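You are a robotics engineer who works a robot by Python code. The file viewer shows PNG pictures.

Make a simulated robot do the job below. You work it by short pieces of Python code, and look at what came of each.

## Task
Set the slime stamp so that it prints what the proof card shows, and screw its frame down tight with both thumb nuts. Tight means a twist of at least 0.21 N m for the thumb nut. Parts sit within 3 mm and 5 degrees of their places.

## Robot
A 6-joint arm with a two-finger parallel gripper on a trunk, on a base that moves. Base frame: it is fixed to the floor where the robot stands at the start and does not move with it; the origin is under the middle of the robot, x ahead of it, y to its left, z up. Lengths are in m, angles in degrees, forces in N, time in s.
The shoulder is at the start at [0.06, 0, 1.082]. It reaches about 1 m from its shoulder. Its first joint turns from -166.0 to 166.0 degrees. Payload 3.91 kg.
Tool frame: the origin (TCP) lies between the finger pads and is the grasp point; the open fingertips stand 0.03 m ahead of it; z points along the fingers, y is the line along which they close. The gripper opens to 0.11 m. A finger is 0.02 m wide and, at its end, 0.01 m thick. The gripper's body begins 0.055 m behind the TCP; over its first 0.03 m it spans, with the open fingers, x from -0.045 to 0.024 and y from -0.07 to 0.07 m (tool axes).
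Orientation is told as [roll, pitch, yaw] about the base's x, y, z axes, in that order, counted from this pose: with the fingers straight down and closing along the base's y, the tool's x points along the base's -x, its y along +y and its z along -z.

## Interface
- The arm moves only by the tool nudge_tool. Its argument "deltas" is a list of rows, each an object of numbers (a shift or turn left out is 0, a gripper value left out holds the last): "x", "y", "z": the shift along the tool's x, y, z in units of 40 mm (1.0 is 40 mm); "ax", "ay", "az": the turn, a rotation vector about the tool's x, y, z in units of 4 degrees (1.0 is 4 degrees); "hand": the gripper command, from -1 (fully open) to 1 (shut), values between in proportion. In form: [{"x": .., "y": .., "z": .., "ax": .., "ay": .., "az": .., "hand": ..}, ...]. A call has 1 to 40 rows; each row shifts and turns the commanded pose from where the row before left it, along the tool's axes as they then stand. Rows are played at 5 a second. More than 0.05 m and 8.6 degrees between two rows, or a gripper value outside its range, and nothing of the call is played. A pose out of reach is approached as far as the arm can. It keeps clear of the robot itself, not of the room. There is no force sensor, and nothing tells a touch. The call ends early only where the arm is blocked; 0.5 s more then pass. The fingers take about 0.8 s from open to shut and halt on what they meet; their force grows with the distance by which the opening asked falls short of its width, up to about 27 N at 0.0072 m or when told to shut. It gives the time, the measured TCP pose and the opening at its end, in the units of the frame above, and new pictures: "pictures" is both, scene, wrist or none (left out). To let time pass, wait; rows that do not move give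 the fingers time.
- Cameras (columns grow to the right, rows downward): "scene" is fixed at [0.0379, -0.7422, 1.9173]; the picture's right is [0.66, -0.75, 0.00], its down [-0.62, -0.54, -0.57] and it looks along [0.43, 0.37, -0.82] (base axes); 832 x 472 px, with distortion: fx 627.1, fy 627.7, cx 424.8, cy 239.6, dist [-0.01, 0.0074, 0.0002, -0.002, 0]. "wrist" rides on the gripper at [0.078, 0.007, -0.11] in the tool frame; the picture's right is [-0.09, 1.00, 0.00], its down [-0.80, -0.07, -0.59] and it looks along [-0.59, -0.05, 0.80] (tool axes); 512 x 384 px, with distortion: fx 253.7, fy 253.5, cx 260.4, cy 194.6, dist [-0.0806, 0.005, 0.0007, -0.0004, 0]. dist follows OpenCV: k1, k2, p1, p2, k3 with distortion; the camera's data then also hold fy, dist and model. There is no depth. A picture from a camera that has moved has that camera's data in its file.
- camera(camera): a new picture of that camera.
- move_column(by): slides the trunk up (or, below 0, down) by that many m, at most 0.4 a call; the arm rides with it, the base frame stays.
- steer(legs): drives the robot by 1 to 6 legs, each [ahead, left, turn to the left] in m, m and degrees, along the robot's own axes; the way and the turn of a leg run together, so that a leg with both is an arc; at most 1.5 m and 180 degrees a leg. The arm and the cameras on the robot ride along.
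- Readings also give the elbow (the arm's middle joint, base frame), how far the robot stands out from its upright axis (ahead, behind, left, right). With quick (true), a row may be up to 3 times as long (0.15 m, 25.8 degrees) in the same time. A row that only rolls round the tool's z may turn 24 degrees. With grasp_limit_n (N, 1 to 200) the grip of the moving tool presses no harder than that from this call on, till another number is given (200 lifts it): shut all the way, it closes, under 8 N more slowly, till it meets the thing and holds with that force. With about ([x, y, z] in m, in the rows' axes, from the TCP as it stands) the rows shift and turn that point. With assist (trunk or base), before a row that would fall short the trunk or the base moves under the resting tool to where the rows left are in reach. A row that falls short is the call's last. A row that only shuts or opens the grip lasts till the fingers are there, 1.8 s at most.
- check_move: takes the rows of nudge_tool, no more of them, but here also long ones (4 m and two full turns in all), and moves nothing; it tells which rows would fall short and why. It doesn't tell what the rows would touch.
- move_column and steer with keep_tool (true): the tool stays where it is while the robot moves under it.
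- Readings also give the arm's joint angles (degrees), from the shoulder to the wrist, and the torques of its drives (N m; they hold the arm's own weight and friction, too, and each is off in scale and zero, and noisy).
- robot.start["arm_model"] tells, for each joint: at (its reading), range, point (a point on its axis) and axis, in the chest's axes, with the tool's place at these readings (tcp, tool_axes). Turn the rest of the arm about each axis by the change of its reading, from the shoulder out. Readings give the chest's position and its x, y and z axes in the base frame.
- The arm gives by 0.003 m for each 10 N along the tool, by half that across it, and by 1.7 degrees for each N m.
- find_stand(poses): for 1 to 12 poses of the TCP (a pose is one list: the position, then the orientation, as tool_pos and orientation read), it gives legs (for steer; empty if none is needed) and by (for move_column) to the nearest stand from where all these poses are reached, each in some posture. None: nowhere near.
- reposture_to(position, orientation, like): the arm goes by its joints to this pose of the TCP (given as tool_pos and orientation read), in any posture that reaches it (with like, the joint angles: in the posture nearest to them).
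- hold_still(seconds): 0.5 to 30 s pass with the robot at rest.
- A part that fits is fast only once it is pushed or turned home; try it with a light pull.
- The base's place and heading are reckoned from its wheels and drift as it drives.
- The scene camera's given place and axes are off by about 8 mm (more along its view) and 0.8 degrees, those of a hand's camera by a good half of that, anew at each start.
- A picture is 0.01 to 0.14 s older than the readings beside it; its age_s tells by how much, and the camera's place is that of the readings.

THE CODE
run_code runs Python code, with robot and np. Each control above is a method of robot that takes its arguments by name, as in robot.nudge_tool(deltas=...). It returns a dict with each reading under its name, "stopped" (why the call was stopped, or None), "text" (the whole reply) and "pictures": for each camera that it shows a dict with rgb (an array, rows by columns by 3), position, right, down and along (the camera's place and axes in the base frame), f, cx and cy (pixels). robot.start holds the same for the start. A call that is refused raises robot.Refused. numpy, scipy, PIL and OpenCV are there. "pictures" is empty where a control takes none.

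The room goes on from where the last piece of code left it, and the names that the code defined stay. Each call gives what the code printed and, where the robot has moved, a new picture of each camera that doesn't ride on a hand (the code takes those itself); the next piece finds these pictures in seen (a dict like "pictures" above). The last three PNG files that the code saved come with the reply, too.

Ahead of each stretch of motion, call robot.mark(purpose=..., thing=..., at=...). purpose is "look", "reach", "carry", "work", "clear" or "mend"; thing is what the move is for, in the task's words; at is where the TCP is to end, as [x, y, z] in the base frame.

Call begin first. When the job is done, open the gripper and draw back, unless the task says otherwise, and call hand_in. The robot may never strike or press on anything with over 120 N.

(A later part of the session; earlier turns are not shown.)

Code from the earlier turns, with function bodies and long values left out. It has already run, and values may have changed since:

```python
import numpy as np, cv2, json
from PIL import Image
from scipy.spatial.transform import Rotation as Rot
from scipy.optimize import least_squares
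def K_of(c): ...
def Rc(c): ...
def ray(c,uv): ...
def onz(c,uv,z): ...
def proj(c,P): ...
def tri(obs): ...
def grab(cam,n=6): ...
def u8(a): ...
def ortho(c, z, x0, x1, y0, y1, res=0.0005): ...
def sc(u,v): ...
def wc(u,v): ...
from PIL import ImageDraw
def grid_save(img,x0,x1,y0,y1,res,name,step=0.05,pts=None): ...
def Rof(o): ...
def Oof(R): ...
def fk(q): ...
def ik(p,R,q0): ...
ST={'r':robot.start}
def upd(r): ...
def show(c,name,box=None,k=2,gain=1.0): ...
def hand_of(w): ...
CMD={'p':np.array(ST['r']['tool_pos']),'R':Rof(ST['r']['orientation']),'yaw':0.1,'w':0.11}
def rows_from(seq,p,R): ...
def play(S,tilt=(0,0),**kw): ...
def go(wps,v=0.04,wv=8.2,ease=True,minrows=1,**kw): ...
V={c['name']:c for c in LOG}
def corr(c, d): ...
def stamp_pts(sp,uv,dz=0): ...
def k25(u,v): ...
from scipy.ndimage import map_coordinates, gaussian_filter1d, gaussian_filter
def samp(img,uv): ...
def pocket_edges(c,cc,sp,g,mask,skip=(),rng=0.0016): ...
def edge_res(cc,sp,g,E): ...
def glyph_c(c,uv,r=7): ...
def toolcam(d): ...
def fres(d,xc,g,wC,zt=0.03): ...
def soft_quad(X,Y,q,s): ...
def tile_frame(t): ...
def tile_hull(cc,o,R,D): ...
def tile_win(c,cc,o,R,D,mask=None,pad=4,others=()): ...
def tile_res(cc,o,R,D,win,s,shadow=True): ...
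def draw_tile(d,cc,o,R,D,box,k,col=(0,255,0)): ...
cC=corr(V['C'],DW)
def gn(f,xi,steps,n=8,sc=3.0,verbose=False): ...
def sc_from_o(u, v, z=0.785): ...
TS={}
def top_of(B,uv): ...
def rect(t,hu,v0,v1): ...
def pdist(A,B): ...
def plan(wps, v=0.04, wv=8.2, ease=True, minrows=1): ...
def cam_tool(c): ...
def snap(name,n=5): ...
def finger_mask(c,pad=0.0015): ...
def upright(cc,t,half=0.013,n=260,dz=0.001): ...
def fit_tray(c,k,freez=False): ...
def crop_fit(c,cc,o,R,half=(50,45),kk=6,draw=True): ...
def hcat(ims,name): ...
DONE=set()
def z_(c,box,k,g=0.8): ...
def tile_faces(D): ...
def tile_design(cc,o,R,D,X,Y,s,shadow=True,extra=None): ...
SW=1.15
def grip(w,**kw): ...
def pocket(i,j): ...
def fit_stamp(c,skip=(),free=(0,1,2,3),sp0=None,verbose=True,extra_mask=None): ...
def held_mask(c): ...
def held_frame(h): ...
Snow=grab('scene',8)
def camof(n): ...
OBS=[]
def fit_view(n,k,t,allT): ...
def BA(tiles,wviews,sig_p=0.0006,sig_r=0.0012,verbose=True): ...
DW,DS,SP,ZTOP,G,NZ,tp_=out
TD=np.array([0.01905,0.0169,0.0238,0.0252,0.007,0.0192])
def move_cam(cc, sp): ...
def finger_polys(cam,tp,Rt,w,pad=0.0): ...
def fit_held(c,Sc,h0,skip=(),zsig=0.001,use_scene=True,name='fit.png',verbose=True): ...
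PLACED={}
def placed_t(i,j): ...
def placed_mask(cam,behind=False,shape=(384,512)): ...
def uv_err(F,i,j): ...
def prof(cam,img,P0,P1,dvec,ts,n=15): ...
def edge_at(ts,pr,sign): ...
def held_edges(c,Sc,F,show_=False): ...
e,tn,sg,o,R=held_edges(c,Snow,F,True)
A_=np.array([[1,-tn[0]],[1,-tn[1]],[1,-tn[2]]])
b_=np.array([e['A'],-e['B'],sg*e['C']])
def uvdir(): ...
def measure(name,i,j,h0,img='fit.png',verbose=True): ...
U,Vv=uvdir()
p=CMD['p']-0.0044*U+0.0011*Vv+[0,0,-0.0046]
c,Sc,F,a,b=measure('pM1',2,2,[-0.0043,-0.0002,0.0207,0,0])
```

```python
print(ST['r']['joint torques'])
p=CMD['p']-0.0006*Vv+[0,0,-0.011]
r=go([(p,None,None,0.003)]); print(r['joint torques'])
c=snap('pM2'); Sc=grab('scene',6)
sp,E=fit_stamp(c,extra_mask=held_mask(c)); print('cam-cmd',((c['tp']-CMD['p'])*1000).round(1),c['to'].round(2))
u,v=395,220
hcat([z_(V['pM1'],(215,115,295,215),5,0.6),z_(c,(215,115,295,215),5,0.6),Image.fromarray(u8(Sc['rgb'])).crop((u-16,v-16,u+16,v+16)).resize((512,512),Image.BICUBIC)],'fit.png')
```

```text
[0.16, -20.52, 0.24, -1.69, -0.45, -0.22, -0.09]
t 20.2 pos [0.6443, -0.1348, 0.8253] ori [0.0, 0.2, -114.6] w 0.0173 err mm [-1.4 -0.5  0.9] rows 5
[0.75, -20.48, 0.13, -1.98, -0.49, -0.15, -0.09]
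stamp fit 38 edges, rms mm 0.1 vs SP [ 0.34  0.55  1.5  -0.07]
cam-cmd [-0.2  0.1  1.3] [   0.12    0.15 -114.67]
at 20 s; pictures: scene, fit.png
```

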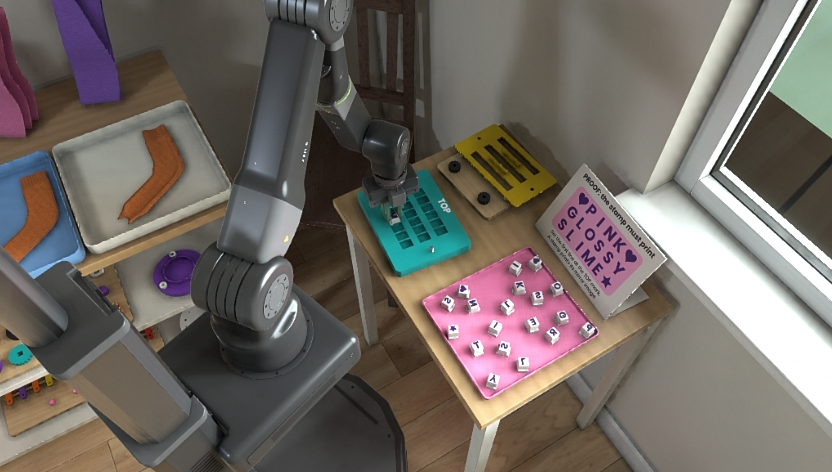

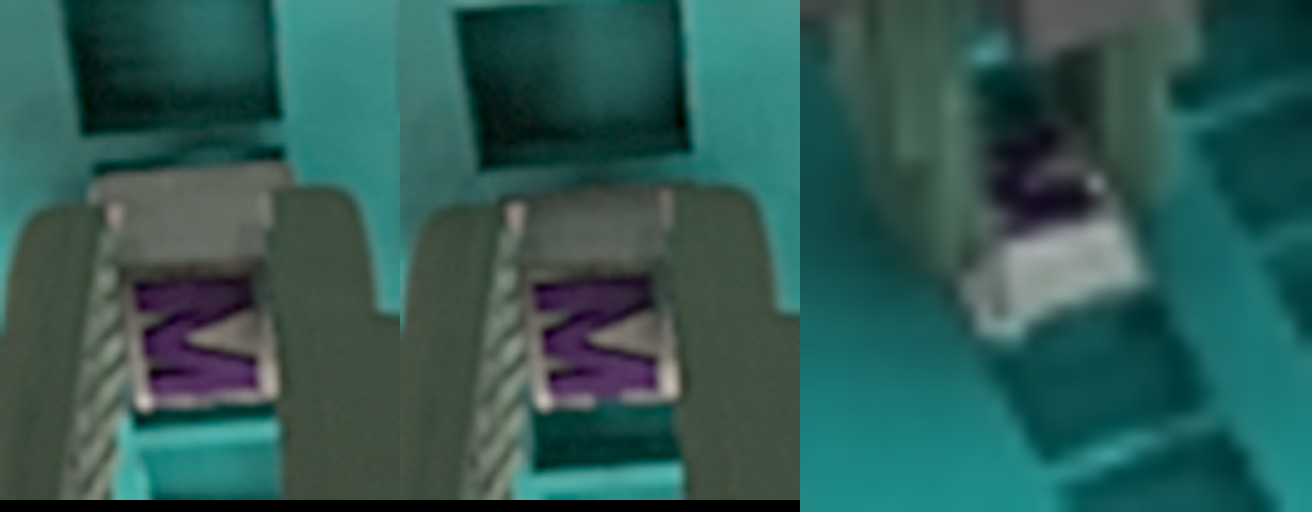

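```python
r=go([(CMD['p']+[0,0,-0.002],None,None,0.002)]); print(r['joint torques'])
c=snap('pM3')
sp,E=fit_stamp(c,extra_mask=held_mask(c)); print('cam-cmd',((c['tp']-CMD['p'])*1000).round(1),c['to'].round(2))
hcat([z_(V['pM2'],(215,115,295,215),5,0.6),z_(c,(215,115,295,215),5,0.6)],'fit.png')
```

```text
t 20.6 pos [0.644, -0.1344, 0.8249] ori [0.0, 0.1, -114.6] w 0.0173 err mm [-1.7 -0.1  2.5] rows 1
[0.46, -19.37, 0.27, -1.71, -0.63, -0.22, -0.02]
stamp fit 38 edges, rms mm 0.1 vs SP [-0.29  0.46  0.59 -0.  ]
cam-cmd [-0.8  0.   1.8] [ 5.0000e-02  4.0000e-02 -1.1462e+02]
at 21 s; pictures: scene, fit.png
```

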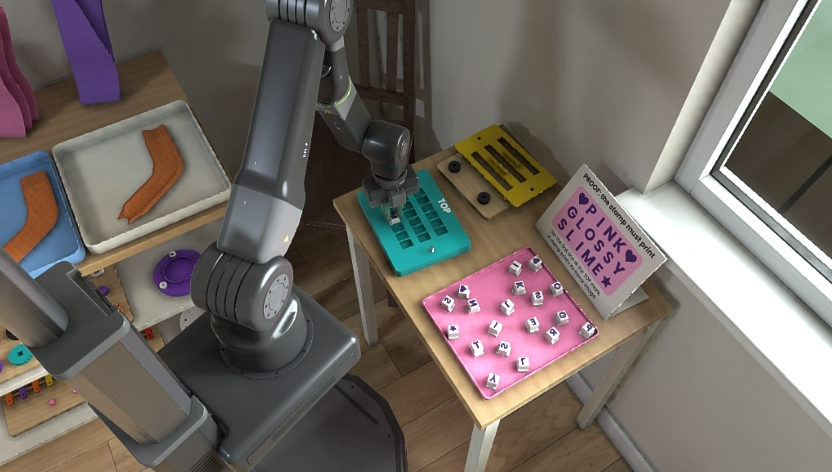

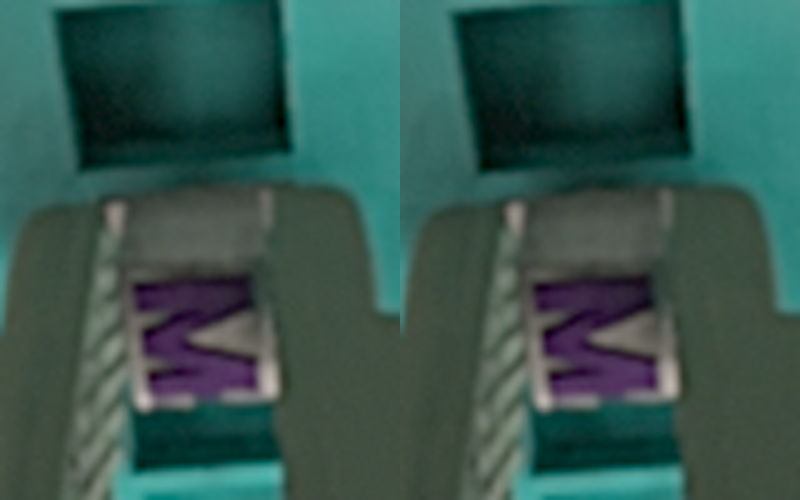

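```python
TS['L2'][3]-=np.pi
cS=camof('S0')
def tilegrid(items,name,n=150,cols=10):
    rows=(len(items)+cols-1)//cols; o=Image.new('RGB',(cols*n,rows*n)); d=ImageDraw.Draw(o)
    for q,(lab,a) in enumerate(items):
        o.paste(Image.fromarray(u8(a)),((q%cols)*n,(q//cols)*n)); d.text(((q%cols)*n+2,(q//cols)*n+2),lab,fill=(0,255,0))
    o.save(name)
def sharp(cc,s=1.3,a=1.2): o=dict(cc); o['rgb']=cc['rgb']+a*(cc['rgb']-cv2.GaussianBlur(cc['rgb'],(0,0),s)); return o
items=[('%s %.0f'%(k,np.degrees(TS[k][3])),upright(cS,TS[k],n=150,half=0.012)) for k in TS if k!='M']
for n,k in[('hM','S1'),('gM0','S1'),('C','S1'),('C','S2'),('hM','S2'),('C','S3'),('C','N'),('gM0','N'),('C','O'),('C','L2'),('hM','L1'),('hM','K'),('hM','star'),('gM0','I1'),('C','I2'),('A','Y')]:
    items.append((n+' '+k,upright(sharp(corr(V[n],DW+NZ[n])),TS[k],n=150,half=0.012,dz=0.0015)))
tilegrid(items,'up.png')
```

```text
at 21 s; pictures: up.png
```

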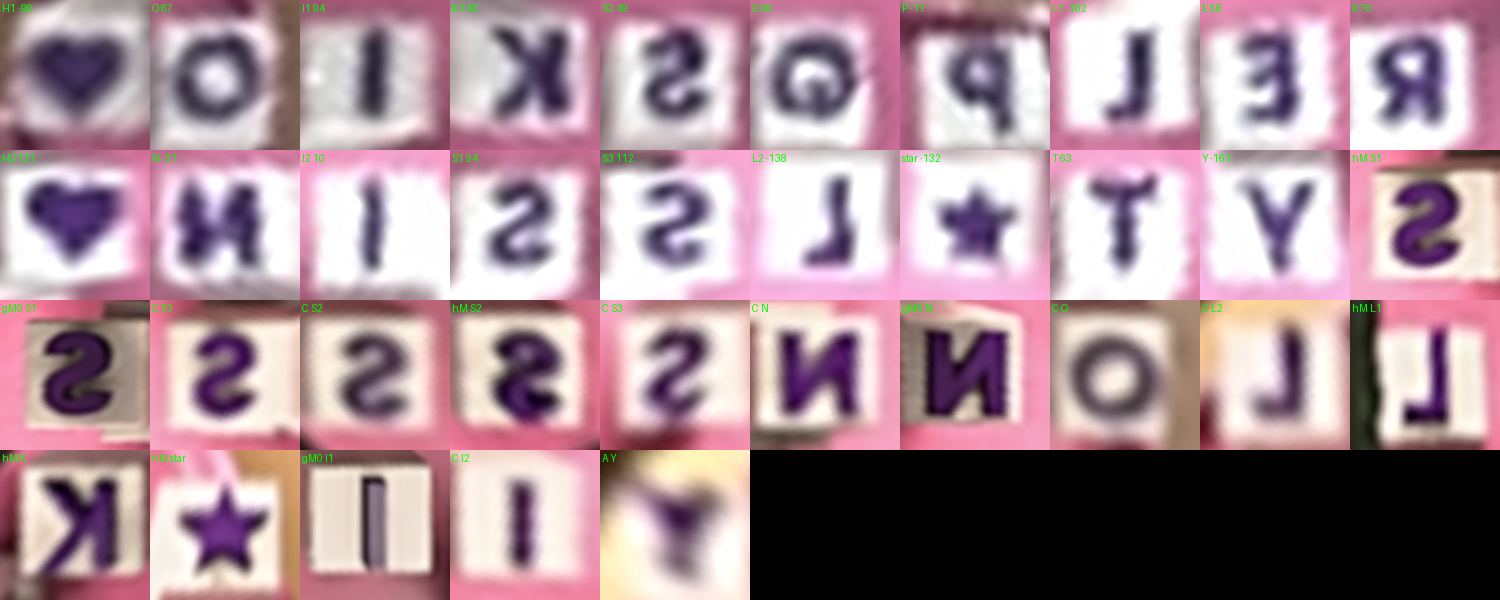

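```python
ZTOP=0.7902; TD=np.array([0.0189,0.0168,0.0236,0.025,0.007,0.01905]); tc=toolcam(DW)
def fit_inhand(c,h0,ch=None,shadow=True,free=(0,1,3),pad=0.0006):
    h=np.array(h0,float); mw=finger_mask(c,pad); free=list(free)
    for it in range(2):
        ww=tile_win(c,tc,*held_frame(h),TD,mw,4)
        if ch is not None: ww=(ww[0],ww[1],ww[2][:,ch])
        def f(x):
            hh=h.copy(); hh[free]=x; return np.r_[tile_res(tc,*held_frame(hh),TD,ww,SW,shadow),(hh[1]-h0[1])/0.001,(hh[3]-h0[3])/0.01]
        xx,rr,_=gn(f,h[free],np.array([2e-4,2e-4,2e-4,0.005,0.005])[free],n=8); h[free]=xx
    return h,rr.std()
def far_edge(c,h):
    o,R=held_frame(h); ts=np.linspace(-0.003,0.003,61); a=TD[0]/2; out=[]
    for chn in(0,1):
        im=(np.clip(c['rgb'][...,chn],0,255)/255.)**1.6
        out.append(edge_at(ts,prof(tc,im,o+R@[-a,-.0075,0],o+R@[-a,.0075,0],-R[:,0],ts),-1))
    return h[0]-np.array(out)
for n in['gM0','gM1','pM0','pM1','pM2','pM3']:
    h,e=fit_inhand(V[n],[-0.004,0,0.0205,0,0],shadow=n[0]=='g'); print(n,(h[:3]*1000).round(2),np.degrees(h[3]).round(1),round(e,2),(far_edge(V[n],h)*1000).round(2))
# outline of the stamp's top
U,Vv=uvdir()
for n in['drive','A','B','pM0']:
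    cc_=corr(V[n],DW+NZ[n]); a=V[n]['rgb']; im=(a[...,1]-a[...,0])/(a[...,1]+a[...,0]+10); ts=np.linspace(-0.012,0.012,121); mk=finger_mask(V[n]); o=[]
    for lab,P0,P1,dv,d0 in[('top',(-.06,.08),(-.03,.08),Vv,.08),('bot',(-.06,-.08),(0,-.08),-Vv,.08),('left',(-.12,-.04),(-.12,-.02),-U,.12),('right',(.12,-.05),(.12,-.02),U,.12)]:
        A_,B_=stamp_pts(SP,[P0,P1]); uv=np.round(proj(cc_,[A_,B_])).astype(int)
        if uv.min()<5 or uv[:,0].max()>505 or uv[:,1].max()>380 or not mk[uv[:,1],uv[:,0]].all(): continue
        o.append((lab,round((d0+edge_at(ts,prof(cc_,im,A_,B_,dv,ts),-1))*1000,2)))
    print(n,o)
cA,cB,cd=[corr(V[n],DW+NZ[n]) for n in('A','B','drive')]
for lab,ob in[('R',[(cA,k25(471,389)),(cB,k25(618,424)),(cd,k25(310,167)),(cS,sc(407,550))]),('L',[(cA,k25(820,188)),(cd,k25(645,277)),(cS,sc(260,292))])]:
    P,e=tri(ob); print('stud',lab,P.round(4),'u,v,h',(np.array([U,Vv,[0,0,1]])@(P-SP[:3])*1000).round(1),e)
```

```text
gM0 [-2.82 -0.89 20.5 ] -1.9 3.65 [-3.44 -3.46]
gM1 [-4.17 -0.25 20.5 ] -2.2 2.45 [-4.36 -4.4 ]
pM0 [-4.38 -0.05 20.5 ] -0.3 1.61 [-4.44 -4.85]
pM1 [-4.18 -0.13 20.5 ] -0.6 1.35 [-4.37 -4.51]
pM2 [-4.34 -0.16 20.5 ] -0.3 1.41 [-4.31 -4.52]
pM3 [-4.34 -0.14 20.5 ] -0.4 1.32 [-4.33 -4.56]
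drive [('top', np.float64(89.78)), ('bot', np.float64(90.96)), ('left', np.float64(121.95)), ('right', np.float64(118.85))]
A [('top', np.float64(89.97)), ('bot', np.float64(90.53)), ('left', np.float64(121.18)), ('right', np.float64(118.37))]
B [('top', np.float64(90.19))]
pM0 [('top', np.float64(90.13))]
stud R [ 0.6353 -0.2572  0.8002] u,v,h [99.9 -0.1 13.4] [array([0.4, 0.5]), array([-0.3, -0.6]), array([-0.4,  0.1]), array([-0.2,  0.1])]
stud L [ 0.7184 -0.075   0.7978] u,v,h [-100.4    0.4   11. ] [array([ 0.3, -0.4]), array([-0.3,  0.1]), array([-0.,  0.])]
at 21 s; pictures: none, as the robot has not moved
```

```python
DZ=-0.0003
def cmdcam(c):
    # wrist camera put at the commanded pose (free of reading noise)
    p,yaw=c['cmd']; Rt=Rof([0,0,yaw]); o=dict(c); o['position']=p+[0,0,DZ]+Rt@tc['position']; o['right'],o['down'],o['along']=Rc(tc)@Rt.T; return o
def transit_seq(p1,yaw1,w=None,zc=0.865,vmax=0.044,wmax=8.3,rise=(0.011,0.017),fall=(0.006,0.011,0.011)):
    p0=CMD['p']; y0=CMD['yaw']; w=CMD['w'] if w is None else w; p1=np.array(p1,float); S=[]; z=p0[2]
    for dz in rise: z+=dz; S.append([p0[0],p0[1],z,y0,CMD['w']])
    D=np.linalg.norm((p1-p0)[:2]); need=max(D/vmax,abs(yaw1-y0)/wmax)
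    ends=[0.25,0.7],[0.7,0.35,0.1]; m=max(0,int(np.ceil(need-2.1)))
    wt=np.array(ends[0]+[1]*m+ends[1]); s=np.cumsum(wt)/wt.sum(); n=len(s)
    # the turn may run at its full pace from the second row on
    wy=np.array([0.5]+[1]*(n-3)+[0.7,0.3]); sy=np.cumsum(wy)/wy.sum()
    zf=p1[2]+sum(fall); zc=max(zc,zf); zs=np.full(n,zc); zs[0]=z+(zc-z)*0.6; zs[1]=z+(zc-z)*0.92; zs[-1]=zf; zs[-2]=zc-(zc-zf)*0.45; zs[-3]=min(zs[-3],zc-(zc-zf)*0.1)
    for k in range(n): S.append([*(p0[:2]+(p1-p0)[:2]*s[k]),zs[k],y0+(yaw1-y0)*sy[k],w])
    z=zf
    for dz in fall[::-1]: z-=dz; S.append([p1[0],p1[1],z,yaw1,w])
    return np.array(S)
def wrap(a): return (a+180)%360-180
def yaws(k,opt):
    ths=np.degrees(SP[3]); yp=ths+(-90 if opt=='A' else 90); dl=wrap(ths-np.degrees(TS[k][3]))
    return yp-dl,yp
def fit_tray(c,k,t0=None):
    cc=cmdcam(c); mk=finger_mask(c); t=(TS[k] if t0 is None else t0).copy(); t[2]=ZTOP
    oth=[TS[j] for j in TS if j!=k and j not in DONE and np.linalg.norm(TS[j][:2]-t[:2])<0.06 and np.linalg.norm(TS[j][:3]-cc['position'])<np.linalg.norm(t[:3]-cc['position'])]
    for it in range(3):
        win=tile_win(c,cc,*tile_frame(t),TD,mk,pad=4,others=oth)
        xx,rr,_=gn(lambda x:tile_res(cc,*tile_frame([x[0],x[1],ZTOP,x[2]]),TD,win,SW),t[[0,1,3]],np.array([2e-4,2e-4,0.01]),n=6); t[[0,1,3]]=xx
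    return t,rr.std()
NAME={'H1':'heart','H2':'heart','star':'star'}
def nm(k): return 'letter tile '+NAME.get(k,k[0])
ZG=0.809; ZH=0.836; WO=0.029
def to_tile(k,opt):
    t=TS[k]; yp,_=yaws(k,opt)
    robot.mark(purpose='reach',thing=nm(k),at=[float(t[0]),float(t[1]),ZG])
    r=play(transit_seq([t[0],t[1],ZH],yp,WO,zc=0.862,fall=(0.010,)))
    return look_tile(k)
def look_tile(k,t0=None):
    c=snap('h'+k); t1,e=fit_tray(c,k,t0); cc=cmdcam(c)
    print(k,'shift',((t1-TS[k])*[1000,1000,0,57.3]).round(1),'rms',round(e,2))
    im=z_(c,(150,70,370,230),3); draw_tile(ImageDraw.Draw(im),cc,*tile_frame(t1),TD,(150,70,370,230),3)
    hcat([im,Image.fromarray(u8(upright(sharp(cc),t1,dz=0.0015)))],'tile.png')
    return t1
def release(k,i,j):
    robot.mark(purpose='clear',thing=nm(k),at=[float(CMD['p'][0]),float(CMD['p'][1]),0.85])
    grip(WO); PLACED[i,j]=k; DONE.add(k)
for k in TS:
    TS[k][:3]=onz(cC,proj(cC,TS[k][:3]),ZTOP)[0] if TS[k][1]>-0.53 else np.r_[TS[k][:2],ZTOP]
for k,o in[('Y','B'),('K','A'),('L2','B'),('H2','A'),('star','B')]: print(k,np.round(yaws(k,o)))
release('M',2,2)
t1=to_tile('Y','B')
```

```text
Y [-71.  66.]
K [  52. -114.]
L2 [-48.  66.]
H2 [  31. -114.]
star [-42.  66.]
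grip t 21.3 pos [0.6455, -0.1347, 0.8237] w 0.0292
t 25.7 pos [0.4881, -0.5365, 0.8356] ori [0.0, 0.2, -70.4] w 0.0292 err mm [-1.6  0.7 -0.4] rows 16
Y shift [ 0.7 -1.1  0.   0.4] rms 5.41
at 26 s; pictures: scene, tile.png
```

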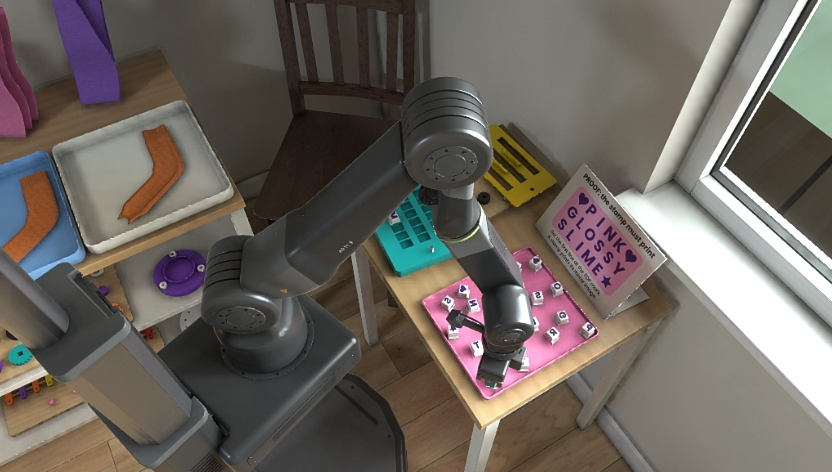

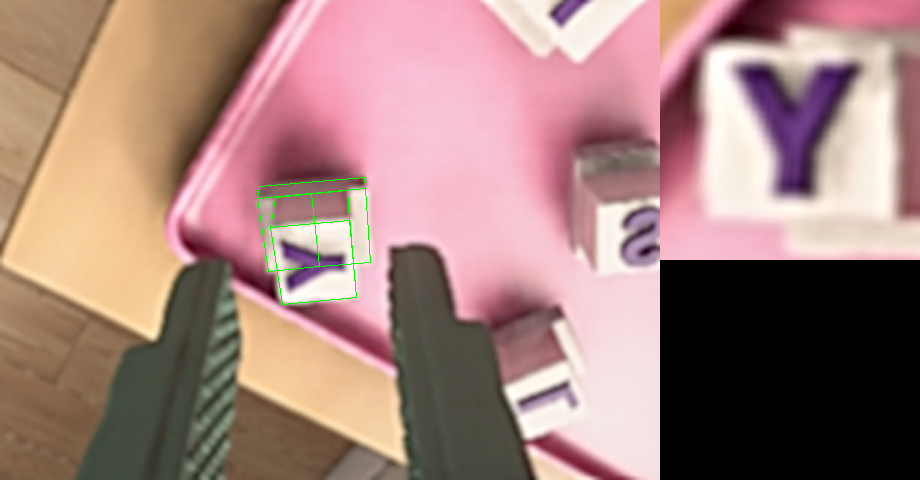

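```python
HZ=ZG+DZ-ZTOP
HELD={}
def pick(k,opt,t1):
    TS[k]=t1; yp,_=yaws(k,opt); yp=CMD['yaw']+wrap(yp-CMD['yaw'])
    robot.mark(purpose='reach',thing=nm(k),at=[float(t1[0]),float(t1[1]),ZG])
    p0=CMD['p']; S=[]
    for s,z in[(0.7,ZH-0.005),(1,ZH-0.013),(1,ZH-0.021),(1,ZG)]:
        S.append([*(p0[:2]+(t1[:2]-p0[:2])*s),z,CMD['yaw']+(yp-CMD['yaw'])*s,WO])
    play(np.array(S)); r=grip(0.0)
    c=snap('g'+k); h,e=fit_inhand(c,[-0.0005,-0.0002,HZ,0,0]); fe=far_edge(c,h)
    print('in hand',(h[:3]*1000).round(2),np.degrees(h[3]).round(1),'rms',round(e,2),'far edge',(fe*1000).round(2))
    HELD[k]=h
    return 0.0160<r['width']<0.0185 and abs(h[0])<0.004
OFFS={'A':np.array([0.0006,0.0002,0]),'B':np.array([0.0006,0.0002,0])}
def carry(k,opt,i,j):
    _,yw=yaws(k,opt); h=HELD[k]; P=pocket(i,j); Rt=Rof([0,0,yw])
    p=P-Rt@np.array([h[0],-0.0002,0])+OFFS[opt]; p[2]=SP[2]+0.004+0.025+HZ-DZ
    robot.mark(purpose='carry',thing=nm(k),at=[float(p[0]),float(p[1]),float(p[2]-0.013)])
    play(transit_seq(p,yw,zc=0.866,rise=(0.012,0.02),fall=(0.005,0.009,0.009)))
    return look_pocket(k,i,j)
def outline_edges(c,cc,sp,mk):
    a=c['rgb']; im=(a[...,1]-a[...,0])/(a[...,1]+a[...,0]+10); ts=np.linspace(-0.004,0.004,41); out=[]
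    th=sp[3]; U_,V_=np.array([np.sin(th),-np.cos(th),0]),np.array([np.cos(th),np.sin(th),0]); cu=(cc['position']-sp[:3])@U_; cv_=(cc['position']-sp[:3])@V_
    for nu,nv,ss in[(0,1,[-.1,-.08,-.06,-.04,.04,.06,.08,.1]),(0,-1,np.arange(-.1,.101,.025)),(1,0,[-.07,-.05,-.03,.03,.05,.07]),(-1,0,[-.07,-.05,-.03,.03,.05,.07])]:
        if nu*cu>0.118 or nv*cv_>0.088: continue
        for s in ss:
            m=np.array([nu*0.12+abs(nv)*s,nv*0.09+abs(nu)*s]); e=np.array([abs(nv),abs(nu)])*0.006; dv=nu*U_+nv*V_
            A_,B_=stamp_pts(sp,[m-e,m+e]); pts=np.array([A_+dv*.004,B_+dv*.004,A_-dv*.004,B_-dv*.004]); q=(pts-cc['position'])@Rc(cc).T
            if (np.hypot(q[:,0],q[:,1])>1.3*q[:,2]).any(): continue
            uv=np.round(proj(cc,pts)).astype(int)
            if uv.min()<5 or uv[:,0].max()>505 or uv[:,1].max()>380 or not mk[uv[:,1],uv[:,0]].all(): continue
            pr=prof(cc,im,A_,B_,dv,ts)
            if pr[0]-pr[-1]<0.1: continue
            px=proj(cc,(A_+B_)/2+dv*edge_at(ts,pr,-1))[0]; out.append((nu,nv,*px))
    return np.array(out).reshape(-1,4)
def outline_res(cc,sp,O):
    if not len(O): return np.zeros(0)
    P=onz(cc,O[:,2:],sp[2])-sp[:3]; th=sp[3]
    return O[:,0]*(P@[np.sin(th),-np.cos(th),0])+O[:,1]*(P@[np.cos(th),np.sin(th),0])-np.where(O[:,0]!=0,0.12,0.09)-OB
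OB=0.0001
def fit_stamp2(c,held=True):
    cc=cmdcam(c); mk=finger_mask(c,0.002)&placed_mask(cc); sp=SP.copy()
    if held:
        m=np.zeros_like(mk); cv2.fillConvexPoly(m,tile_hull(tc,*held_frame(held if not isinstance(held,bool) else [0,0,HZ,0,0]),TD),1); mk&=1-cv2.dilate(m,np.ones((5,5),np.uint8))
    for rng in(0.003,0.0018,0.0014):
        E=pocket_edges(c,cc,sp,G,mk,list(PLACED),rng).reshape(-1,6); O=outline_edges(c,cc,sp,mk)
        def f(x): return np.r_[edge_res(cc,x,G,E)/0.0002 if len(E) else [],outline_res(cc,x,O)/0.0005,(x[:2]-SP[:2])/0.002,(x[2]-SP[2])/0.0005,(x[3]-SP[3])/0.004]
        r_=least_squares(f,sp,x_scale=0.001,loss='soft_l1'); sp=r_.x
    print('stamp: edges',len(E),'(u:%d)'%(E[:,2]!=0).sum(),'outline',len(O),'rms mm',(edge_res(cc,sp,G,E).std()*1000).round(2) if len(E) else '-',(np.sqrt((outline_res(cc,sp,O)**2).mean())*1000).round(2) if len(O) else '-','vs SP',((sp-SP)*[1000,1000,1000,57.3]).round(2))
    return sp,cc
def look_pocket(k,i,j,tag='p'):
    c=snap(tag+k); h0=HELD[k]
    h,e=fit_inhand(c,[h0[0],-0.0002,HZ,0,0],shadow=False); fe=far_edge(c,h)
    sp,cc=fit_stamp2(c,list(h))
    hx=np.median([h[0],h0[0],fe.mean()]); hy=np.clip(h[1],-0.0005,0.0002)
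    Rt=Rof([0,0,CMD['yaw']]); foot=CMD['p']+[0,0,DZ]+Rt@np.array([hx,hy,HZ+0.025])
    Pk=stamp_pts(sp,[((j-2.5)*0.024,(1-i)*0.042)])[0]; d=foot-Pk; U,Vv=uvdir()
    dy=(CMD['yaw']-np.degrees(sp[3]))%180-90
    print('held now',(h[:2]*1000).round(2),np.degrees(h[3]).round(1),'far',(fe*1000).round(2),'| foot u,v,h',np.round([d@U*1000,d@Vv*1000,d[2]*1000],2),'turn',round(dy,2),'w',c['w'])
    box=(190,80,330,230); im=z_(c,box,4,0.6); dr=ImageDraw.Draw(im); draw_tile(dr,tc,*held_frame([hx,hy,HZ,0,0]),TD,box,4)
    q=(proj(cc,stamp_pts(sp,np.array([(-1,-1),(1,-1),(1,1),(-1,1),(-1,-1)])*[0.01,0.013]+[(j-2.5)*0.024,(1-i)*0.042]))-box[:2]+.5)*4; dr.line([tuple(a) for a in q],fill=(255,0,0))
    im.save('fit.png')
    return dict(d=d,dy=dy,ok=abs(h[0]-h0[0])<0.001 and np.linalg.norm(d[:2])<0.003 and c['w']>0.016,sp=sp,h=np.array([hx,hy,HZ,0,0]))
if pick('Y','B',t1): M_=carry('Y','B',1,0)
```

```text
t 26.9 pos [0.4893, -0.538, 0.8081] ori [0.0, 0.2, -70.4] w 0.0292 err mm [-1.1  0.2 -0.9] rows 4
grip t 28.3 pos [0.4892, -0.5382, 0.8079] w 0.0172
in hand [ 0.34 -0.3  18.5 ] 0.5 rms 4.6 far edge [0.47 0.52]
t 34.4 pos [0.7009, -0.1109, 0.8363] ori [-0.1, 0.0, 65.4] w 0.0171 err mm [-1.   0.2  1.7] rows 25
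stamp: edges 34 (u:16) outline 9 rms mm 0.11 0.33 vs SP [-0.34 -1.32 -0.7   0.2 ]
held now [ 0.93 -0.42] 1.1 far [ 0.51 -1.24] | foot u,v,h [-1.77  0.66  4.7 ] turn -0.2 w 0.0171
at 34 s; pictures: scene, fit.png
```

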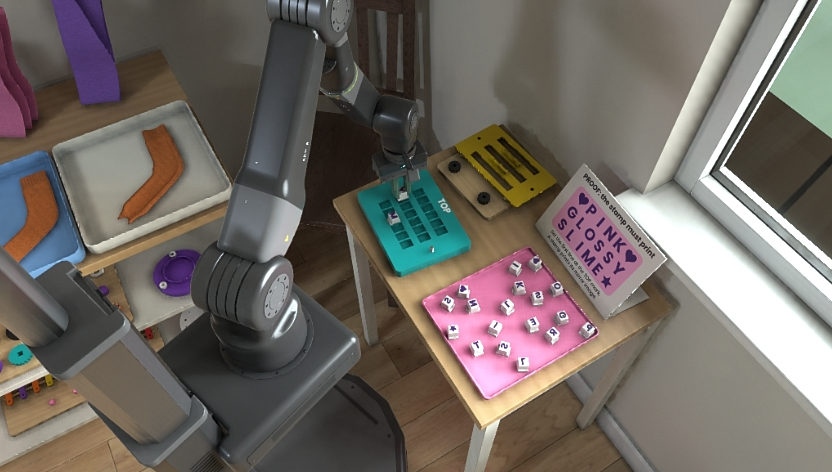

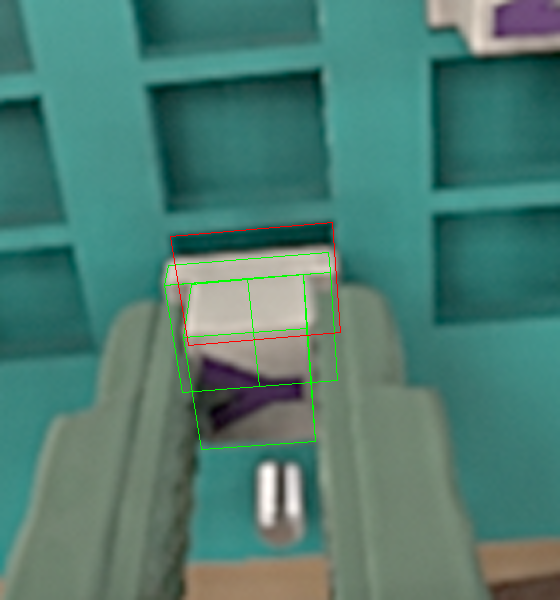

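```python
def insert(k,i,j,M_,du=0.0):
    d=M_['d'].copy(); p0=CMD['p'].copy(); U,Vv=uvdir(); d=d+du*U
    p=p0-np.array([d[0],d[1],0]); yw=CMD['yaw']-M_['dy']*0.7; zr=p0[2]-d[2]   # zr: the foot meets the rim
    S=[[p[0],p[1],zr+0.0028,yw,0],[p[0],p[1],zr+0.001,yw,0],[p[0],p[1],zr-0.0015,yw,0],[p[0],p[1],zr-0.0055,yw,0],[p[0],p[1],zr-0.0098,yw,0]]
    q0=ST['r']['joint torques']; r=play(np.array(S)); c=snap('i'+k)
    sp,cc=fit_stamp2(c,list(M_['h'])); h,e=fit_inhand(c,M_['h'],shadow=False)
    top=CMD['p'][2]+DZ-HZ-sp[2]
    # has the tile slid in the fingers? compare the pictures of its face
    a,b=V['p'+k]['rgb'],c['rgb']; u,v=np.round(proj(tc,M_['h'][:3])[0]).astype(int)
    def patch(im,m): x=im[v-13-m:v+15+m,u-11-m:u+11+m]; x=(x[...,2]-x[...,1])/(x.sum(2)+20); return x.astype(np.float32)
    R_=cv2.matchTemplate(patch(b,6),patch(a,0),cv2.TM_CCOEFF_NORMED); yy,xx=np.unravel_index(R_.argmax(),R_.shape)
    print('top above stamp mm',round(top*1000,1),'slip px',(xx-6,yy-6),round(float(R_.max()),2),'torque change',np.round(np.array(r['joint torques'])-q0,2))
    hcat([z_(V['p'+k],(205,105,305,215),4,0.6),z_(c,(205,105,305,215),4,0.6)],'fit.png')
    return top<0.0178 and abs(yy-6)<=1 and abs(xx-6)<=1
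ok=insert('Y',1,0,M_,du=0.0002); print(ok)
```

```text
t 35.6 pos [0.6994, -0.1112, 0.8231] ori [-0.2, 0.1, 66.0] w 0.0171 err mm [-1.3  1.   3. ] rows 5
stamp: edges 31 (u:14) outline 9 rms mm 0.13 0.35 vs SP [-0.94 -1.01 -2.04 -0.15]
top above stamp mm 16.5 slip px (np.int64(0), np.int64(0)) 0.99 torque change [-0.64  1.51 -0.05  1.11  0.37  0.18  0.04]
True
at 36 s; pictures: scene, fit.png
```

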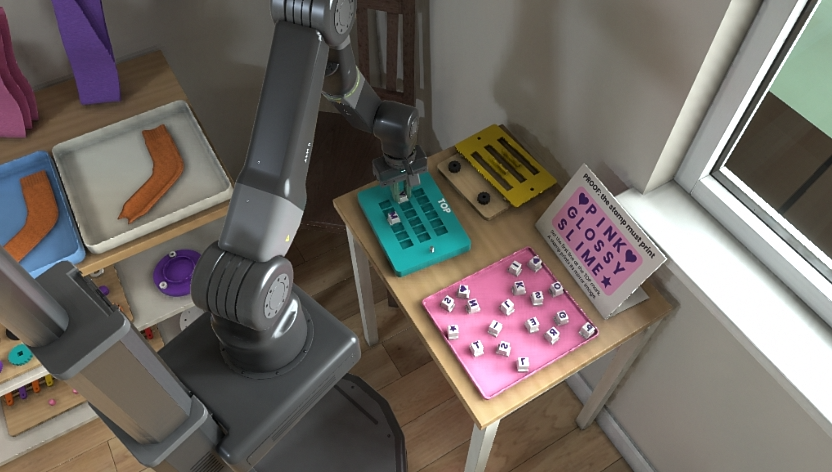

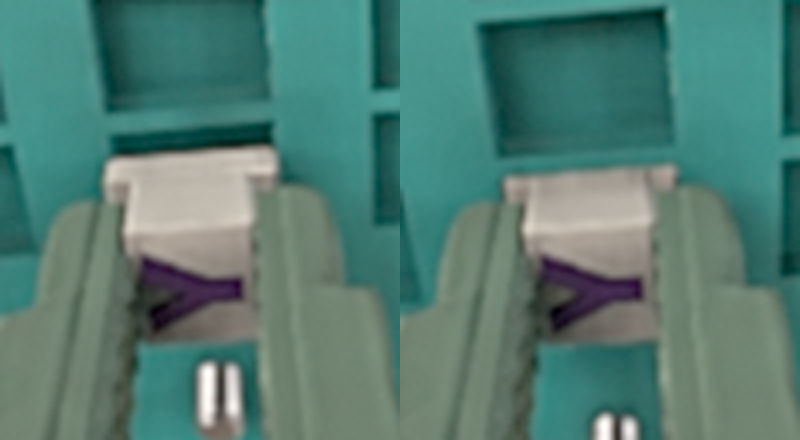

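```python
OFFS['B']=np.array([-0.0005,-0.001,0])
REF={}
for k in TS:
    if k=='M': continue
    o=[q for q in OBS if q[0]=='S0' and q[1]==k][0]; t=np.r_[onz(cS,[o[2]],ZTOP)[0],TS[k][3]]
    REF[k]=upright(cS,t,half=0.0068,n=34,dz=0.0012)[...,1].copy()
def glyph_ok(k,t1):
    a=upright(cmdcam(V['h'+k]),t1,half=0.0088,n=44,dz=0.0012)[...,1]; a=cv2.GaussianBlur(a,(0,0),2.0)
    R_=cv2.matchTemplate(a,REF[k],cv2.TM_CCOEFF_NORMED); yy,xx=np.unravel_index(R_.argmax(),R_.shape)
    R2=cv2.matchTemplate(a,REF[k][::-1,::-1].copy(),cv2.TM_CCOEFF_NORMED)
    print('glyph match',round(float(R_.max()),2),'(half turn %.2f)'%R2.max(),'at mm',((xx-5)*0.4,(yy-5)*0.4))
    return max(R_.max(),R2.max() if k[0] in 'SNOI' else 0)>0.72 and abs(xx-5)<=4 and abs(yy-5)<=4
def insert(k,i,j,M_,du=0.0):
    d=M_['d'].copy(); p0=CMD['p'].copy(); U,Vv=uvdir(); d=d+du*U
    p=p0-np.array([d[0],d[1],0]); yw=CMD['yaw']-M_['dy']*0.7; zr=p0[2]-d[2]
    S=[[p[0],p[1],zr+z,yw,0] for z in(0.0028,0.001,-0.0015,-0.0055,-0.0093)]
    q0=ST['r']['joint torques']; r=play(np.array(S)); c=snap('i'+k)
    sp,cc=fit_stamp2(c,list(M_['h'])); top=CMD['p'][2]+DZ-HZ-sp[2]
    a,b=V['p'+k]['rgb'],c['rgb']; u,v=np.round(proj(tc,M_['h'][:3])[0]).astype(int)
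    def patch(im,m): x=im[v-13-m:v+15+m,u-11-m:u+11+m]; x=(x[...,2]-x[...,1])/(x.sum(2)+20); return x.astype(np.float32)
    R_=cv2.matchTemplate(patch(b,6),patch(a,0),cv2.TM_CCOEFF_NORMED); yy,xx=np.unravel_index(R_.argmax(),R_.shape)
    dq=np.array(r['joint torques'])-q0
    print('top above stamp mm',round(top*1000,1),'slip px',(int(xx-6),int(yy-6)),round(float(R_.max()),2),'torque change',dq.round(2))
    hcat([Image.open('tile.png').resize((690,360)),Image.open('fit.png').resize((336,360)),z_(c,(190,80,330,230),2.4,0.6)],'tile.png')
    import os; os.remove('fit.png')
    return top<0.0178 and abs(yy-6)<=1 and abs(xx-6)<=1 and dq[1]<3.5
LAST=[None]
def cycle(k,opt,i,j):
    global t1,M_
    if LAST[0]: release(*LAST[0]); LAST[0]=None
    t1=to_tile(k,opt)
    if not(glyph_ok(k,t1) and np.linalg.norm((t1-TS[k])[:2])<0.004 and abs(t1[3]-TS[k][3])<0.12): print('HALT at tile'); return False
    return cycle2(k,opt,i,j)
def cycle2(k,opt,i,j):
    global M_
    if not pick(k,opt,t1): print('HALT after grip'); return False
    M_=carry(k,opt,i,j)
    if not M_['ok']: print('HALT over pocket'); return False
    if not insert(k,i,j,M_): print('HALT in pocket'); return False
    LAST[0]=(k,i,j); print('SEATED',k); return True
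LAST[0]=('Y',1,0)
cycle('K','A',0,1)
```

```text
grip t 36.5 pos [0.6995, -0.1123, 0.821] w 0.0294
t 40.4 pos [0.6905, -0.4534, 0.8351] ori [0.1, 0.0, 52.1] w 0.0294 err mm [ 1.  -0.1 -0.9] rows 14
K shift [-1.  -2.5  0.   0.2] rms 2.59
glyph match 0.94 (half turn -0.15) at mm (np.float64(0.4), np.float64(0.4))
t 41.5 pos [0.688, -0.4568, 0.808] ori [0.1, -0.1, 52.1] w 0.0294 err mm [-0.5 -1.  -1. ] rows 4
grip t 42.9 pos [0.6876, -0.4556, 0.8076] w 0.0171
code30:10: RuntimeWarning: invalid value encountered in scalar divide
  w=g[lo:hi+1]-0.4*g[k]; return (w*ts[lo:hi+1]).sum()/w.sum()
in hand [-0.66  0.16 18.5 ] -0.1 rms 2.14 far edge [  nan -3.02]
t 49.3 pos [0.7297, -0.1498, 0.8357] ori [-0.1, 0.1, -114.3] w 0.0171 err mm [-1.1  0.3  1.1] rows 28
stamp: edges 12 (u:5) outline 13 rms mm 0.19 0.35 vs SP [ 0.56 -0.65 -1.62  0.04]
held now [0.54 0.56] 1.1 far [-1.73 -1.72] | foot u,v,h [-0.76  0.11  5.62] turn -0.04 w 0.0171
HALT over pocket
at 49 s; pictures: scene, tile.png, fit.png
```

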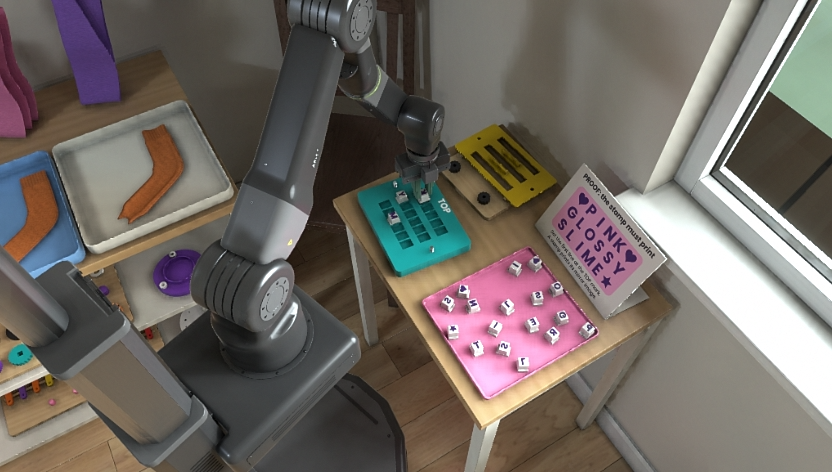

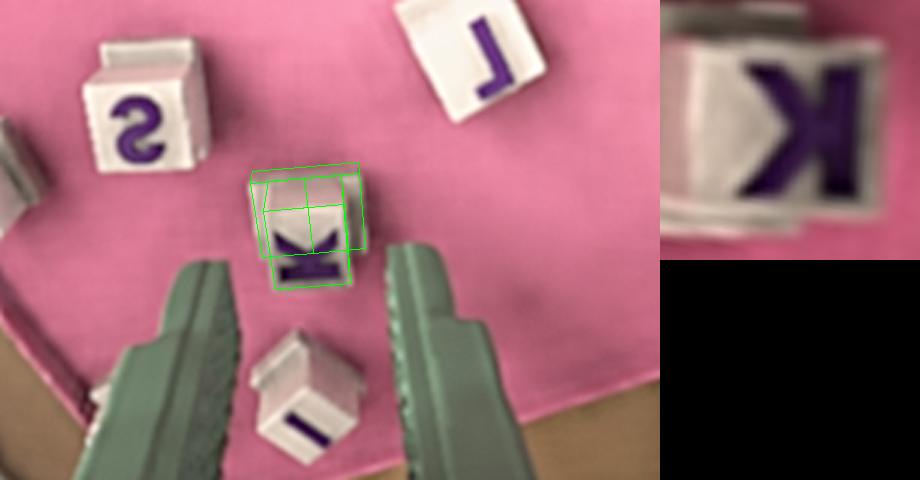

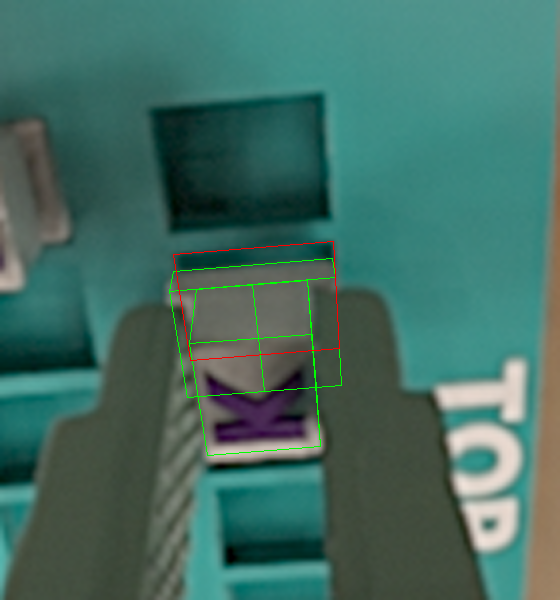

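```python
c=V['pK']; Sc=grab('scene',8)
F=fit_held(c,Sc,[-0.001,0,HZ,0,0],skip=list(PLACED),zsig=0.003,name='fit.png')
e,tn,sg,o,R=held_edges(c,Sc,F,True); print({k:round(float(v*1000),2) for k,v in e.items()})
A_=np.array([[1,-tn[0]],[1,-tn[1]],[1,-tn[2]]]); b_=np.array([e['A'],-e['B'],sg*e['C']])
for rows in([0,2],[1,2],[0,1,2]):
    dx,dz=np.linalg.lstsq(A_[rows],b_[rows],rcond=None)[0]; F2=dict(F,foot=o+R@np.array([dx,0,dz-0.025]),R=R)
    print(rows,round(dx*1000,2),round(dz*1000,2),np.round(np.array(uv_err(F2,0,1))*[1000,1000,1000,1],2))
ims=[]
for n in['gK','pK','pY','pM1']:
    box=(225,130,285,210); im=z_(V[n],box,7,0.6); draw_tile(ImageDraw.Draw(im),tc,*held_frame([-0.00066,0,HZ,0,0] if n[1]=='K' else ([0.0004,0,HZ,0,0] if n=='pY' else [-0.0044,0,0.0205,0,0])),TD,box,7); ims.append(im)
hcat(ims,'z.png')
```

```text
stamp fit 12 edges, rms mm 0.18 vs SP [-1.17  0.51  0.45  0.16]
held mm [ 2.29  0.28 17.16] turn,tilt [  0.  -12.1] rms 3.76 scene px 100
A [6.3 4.9 3.  1.4 0.5 0.3 0.2 0.2 0.2 0.3 0.4 0.5 0.6 0.7 0.6 0.3 0.1]
B [ 3.7  3.1  2.8  3.2  4.2  5.2  5.8  6.8  9.6 16.  25.4 34.5 38.6 35.6
 26.6 15.3  6. ]
C [38.7 39.2 39.7 40.1 40.4 40.6 40.6 40.7 40.9 41.3 41.9 42.6 43.3 43.5
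 42.9 41.2 38.1]
{'A': -3.15, 'B': 3.26, 'C': 3.75}
[0, 2] -3.38 -0.52 [-0.28  0.16  5.83 -0.07]
[1, 2] -3.5 -0.35 [-0.16  0.16  6.   -0.07]
[0, 1, 2] -3.44 -0.4 [-0.22  0.16  5.95 -0.07]
at 49 s; pictures: fit.png, z.png
```

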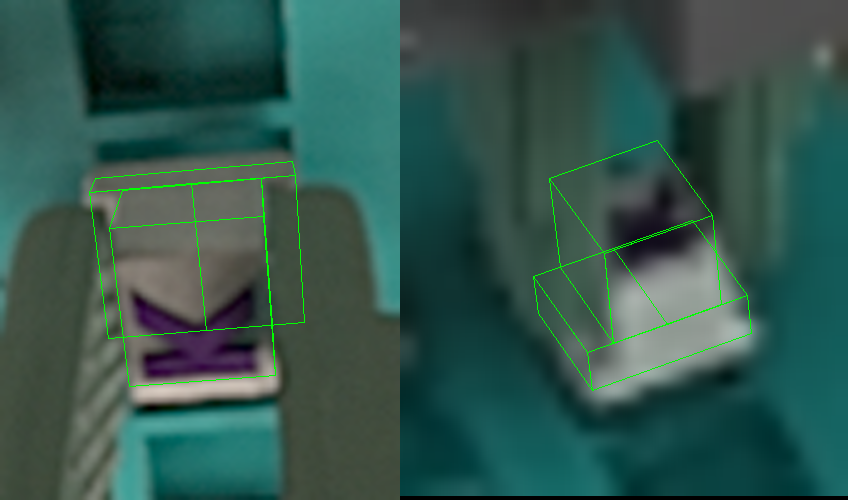

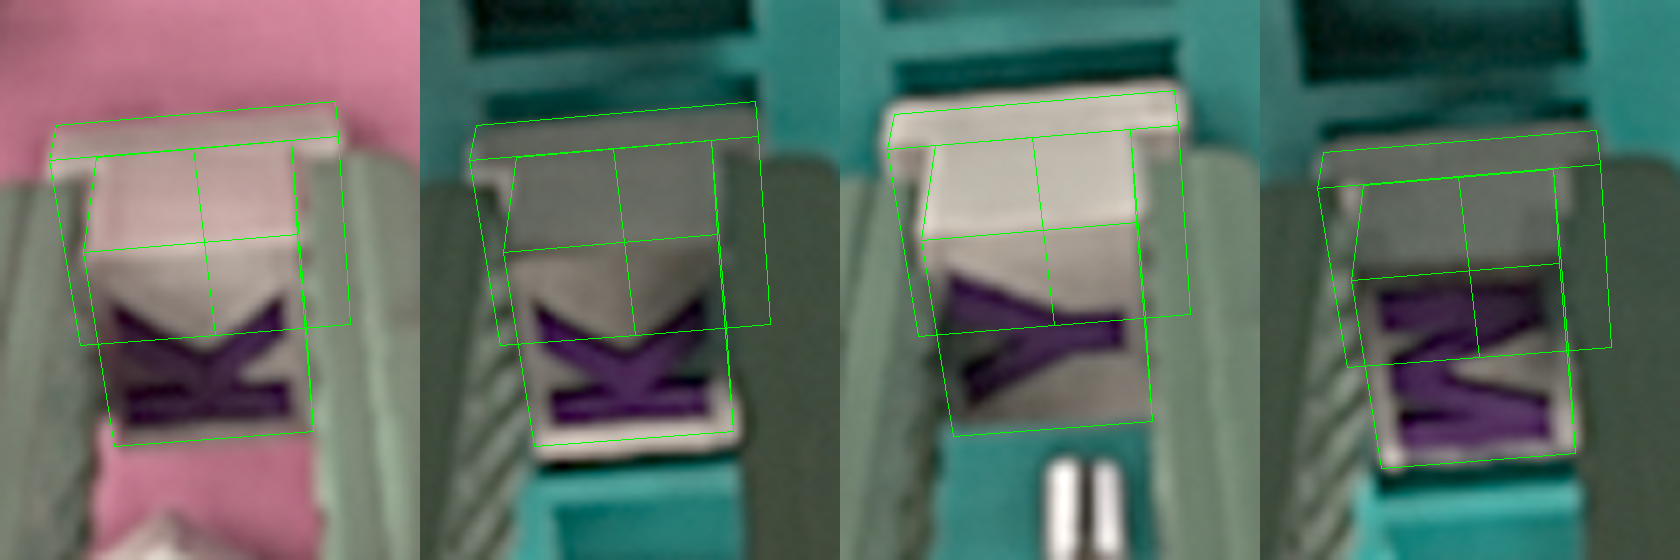

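```python
def slip(a,b,h):
    u,v=np.round(proj(tc,h[:3])[0]).astype(int)
    def patch(im,m): x=im[v-11-m:v+14+m,u-11-m:u+11+m]; x=(x[...,2]-x[...,1])/(x.sum(2)+20); return x.astype(np.float32)
    R_=cv2.matchTemplate(patch(b,6),patch(a,0),cv2.TM_CCOEFF_NORMED); yy,xx=np.unravel_index(R_.argmax(),R_.shape); s=np.array([xx-6.,yy-6.])
    if 0<yy<12 and 0<xx<12:
        s+=[0.5*(R_[yy,xx-1]-R_[yy,xx+1])/(R_[yy,xx-1]-2*R_[yy,xx]+R_[yy,xx+1]),0.5*(R_[yy-1,xx]-R_[yy+1,xx])/(R_[yy-1,xx]-2*R_[yy,xx]+R_[yy+1,xx])]
    return s,float(R_.max())
def edgeA(c,h,chn=0,sign=-1):
    o,R=held_frame(h); ts=np.linspace(-0.0025,0.0025,51); g,H=TD[5]/2,TD[2]
    im=(np.clip(c['rgb'][...,chn],0,255)/255.)**2.2
    return h[0]+edge_at(ts,prof(tc,im,o+R@[g,-.008,-H],o+R@[g,.008,-H],R[:,0],ts),sign)
for k,hx in[('K',-0.00066),('Y',0.00034)]:
    h=np.array([hx,0,HZ,0,0]); print(k,slip(V['g'+k]['rgb'],V['p'+k]['rgb'],h),edgeA(V['p'+k],h),edgeA(V['g'+k],h,1))
print('M',edgeA(V['pM0'],np.array([-0.0043,0,0.0205,0,0])),edgeA(V['pM1'],np.array([-0.0043,0,0.0205,0,0])))
def look_pocket(k,i,j,tag='p'):
    c=snap(tag+k); h0=HELD[k]; s,q=slip(V['g'+k]['rgb'],c['rgb'],h0)
    hx,hy=h0[0],-0.0001; h=np.array([hx,hy,HZ,0,0]); eA=edgeA(c,h)
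    sp,cc=fit_stamp2(c,list(h))
    Rt=Rof([0,0,CMD['yaw']]); foot=CMD['p']+[0,0,DZ]+Rt@np.array([hx,hy,HZ+0.025])
    Pk=stamp_pts(sp,[((j-2.5)*0.024,(1-i)*0.042)])[0]; d=foot-Pk; U,Vv=uvdir()
    dy=(CMD['yaw']-np.degrees(sp[3]))%180-90
    print('slip px',s.round(2),round(q,2),'foot edge x',round(eA*1000,2),'| foot u,v,h',np.round([d@U*1000,d@Vv*1000,d[2]*1000],2),'turn',round(dy,2),'w',c['w'])
    box=(190,80,330,230); im=z_(c,box,4,0.6); dr=ImageDraw.Draw(im); draw_tile(dr,tc,*held_frame(h),TD,box,4)
    q_=(proj(cc,stamp_pts(sp,np.array([(-1,-1),(1,-1),(1,1),(-1,1),(-1,-1)])*[0.01,0.013]+[(j-2.5)*0.024,(1-i)*0.042]))-box[:2]+.5)*4; dr.line([tuple(a) for a in q_],fill=(255,0,0))
    im.save('fit.png')
    return dict(d=d,dy=dy,ok=np.abs(s).max()<1.2 and q>0.6 and np.linalg.norm(d[:2])<0.003 and c['w']>0.016,sp=sp,h=h)
M_=look_pocket('K',0,1)
if insert('K',0,1,M_,du=0.0003):
    LAST[0]=('K',0,1); Image.open('tile.png').save('tile_prev.png'); cycle('L2','B',2,4)
```

```text
K (array([ 1.04550892, -0.26029769]), 0.9398545622825623) -0.0014928389145763593 -0.0016013188532529757
Y (array([0.43520302, 0.06439704]), 0.948863685131073) 0.0009324742416837112 0.0007683790783348768
M -0.003763188920799994 -0.00381072979963494
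stamp: edges 12 (u:5) outline 13 rms mm 0.18 0.34 vs SP [ 0.56 -0.65 -1.62  0.04]
slip px [ 0.93 -0.25] 0.94 foot edge x -1.51 | foot u,v,h [-0.76 -0.19  5.62] turn -0.04 w 0.0171
t 50.6 pos [0.7316, -0.1493, 0.8219] ori [-0.2, 0.3, -114.2] w 0.0175 err mm [0.9 1.3 2.2] rows 5
stamp: edges 10 (u:4) outline 11 rms mm 0.1 0.34 vs SP [ 0.19 -0.89 -2.79 -0.04]
top above stamp mm 16.9 slip px (0, 0) 0.98 torque change [ 1.02  1.8  -0.15  1.58 -0.22 -0.06  0.08]
grip t 51.4 pos [0.729, -0.1508, 0.819] w 0.029
t 55.9 pos [0.5554, -0.5593, 0.8358] ori [-0.2, 0.1, -47.9] w 0.029 err mm [-0.8  0.  -0.2] rows 17
L2 shift [-0.6 -0.6  0.   0.6] rms 3.57
glyph match 0.91 (half turn 0.26) at mm (np.float64(0.4), np.float64(0.0))
t 57.0 pos [0.5543, -0.5612, 0.8077] ori [-0.1, 0.1, -47.6] w 0.029 err mm [-1.2 -1.3 -1.3] rows 4
grip t 58.5 pos [0.5541, -0.5611, 0.8081] w 0.0172
in hand [ 0.22  0.36 18.5 ] -0.6 rms 4.77 far edge [-0.16 -0.04]
t 63.9 pos [0.6214, -0.1836, 0.8336] ori [0.0, -0.2, 65.5] w 0.0172 err mm [-1.5 -1.1 -1. ] rows 22
stamp: edges 24 (u:12) outline 11 rms mm 0.09 0.41 vs SP [ 0.07 -1.09  0.27  0.03]
slip px [-0.04  0.38] 0.97 foot edge x 0.15 | foot u,v,h [ 0.13 -0.68  3.73] turn -0.03 w 0.0172
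t 65.2 pos [0.6232, -0.1828, 0.8224] ori [0.1, -0.1, 65.6] w 0.0172 err mm [-0.3 -0.2  0.8] rows 5
stamp: edges 23 (u:11) outline 8 rms mm 0.11 0.42 vs SP [ 0.01 -0.52 -1.16  0.05]
top above stamp mm 17.1 slip px (0, 0) 1.0 torque change [-0.16 -0.36  0.15 -0.52  0.02 -0.27 -0.02]
SEATED L2
at 65 s; pictures: scene, tile_prev.png, tile.png
```

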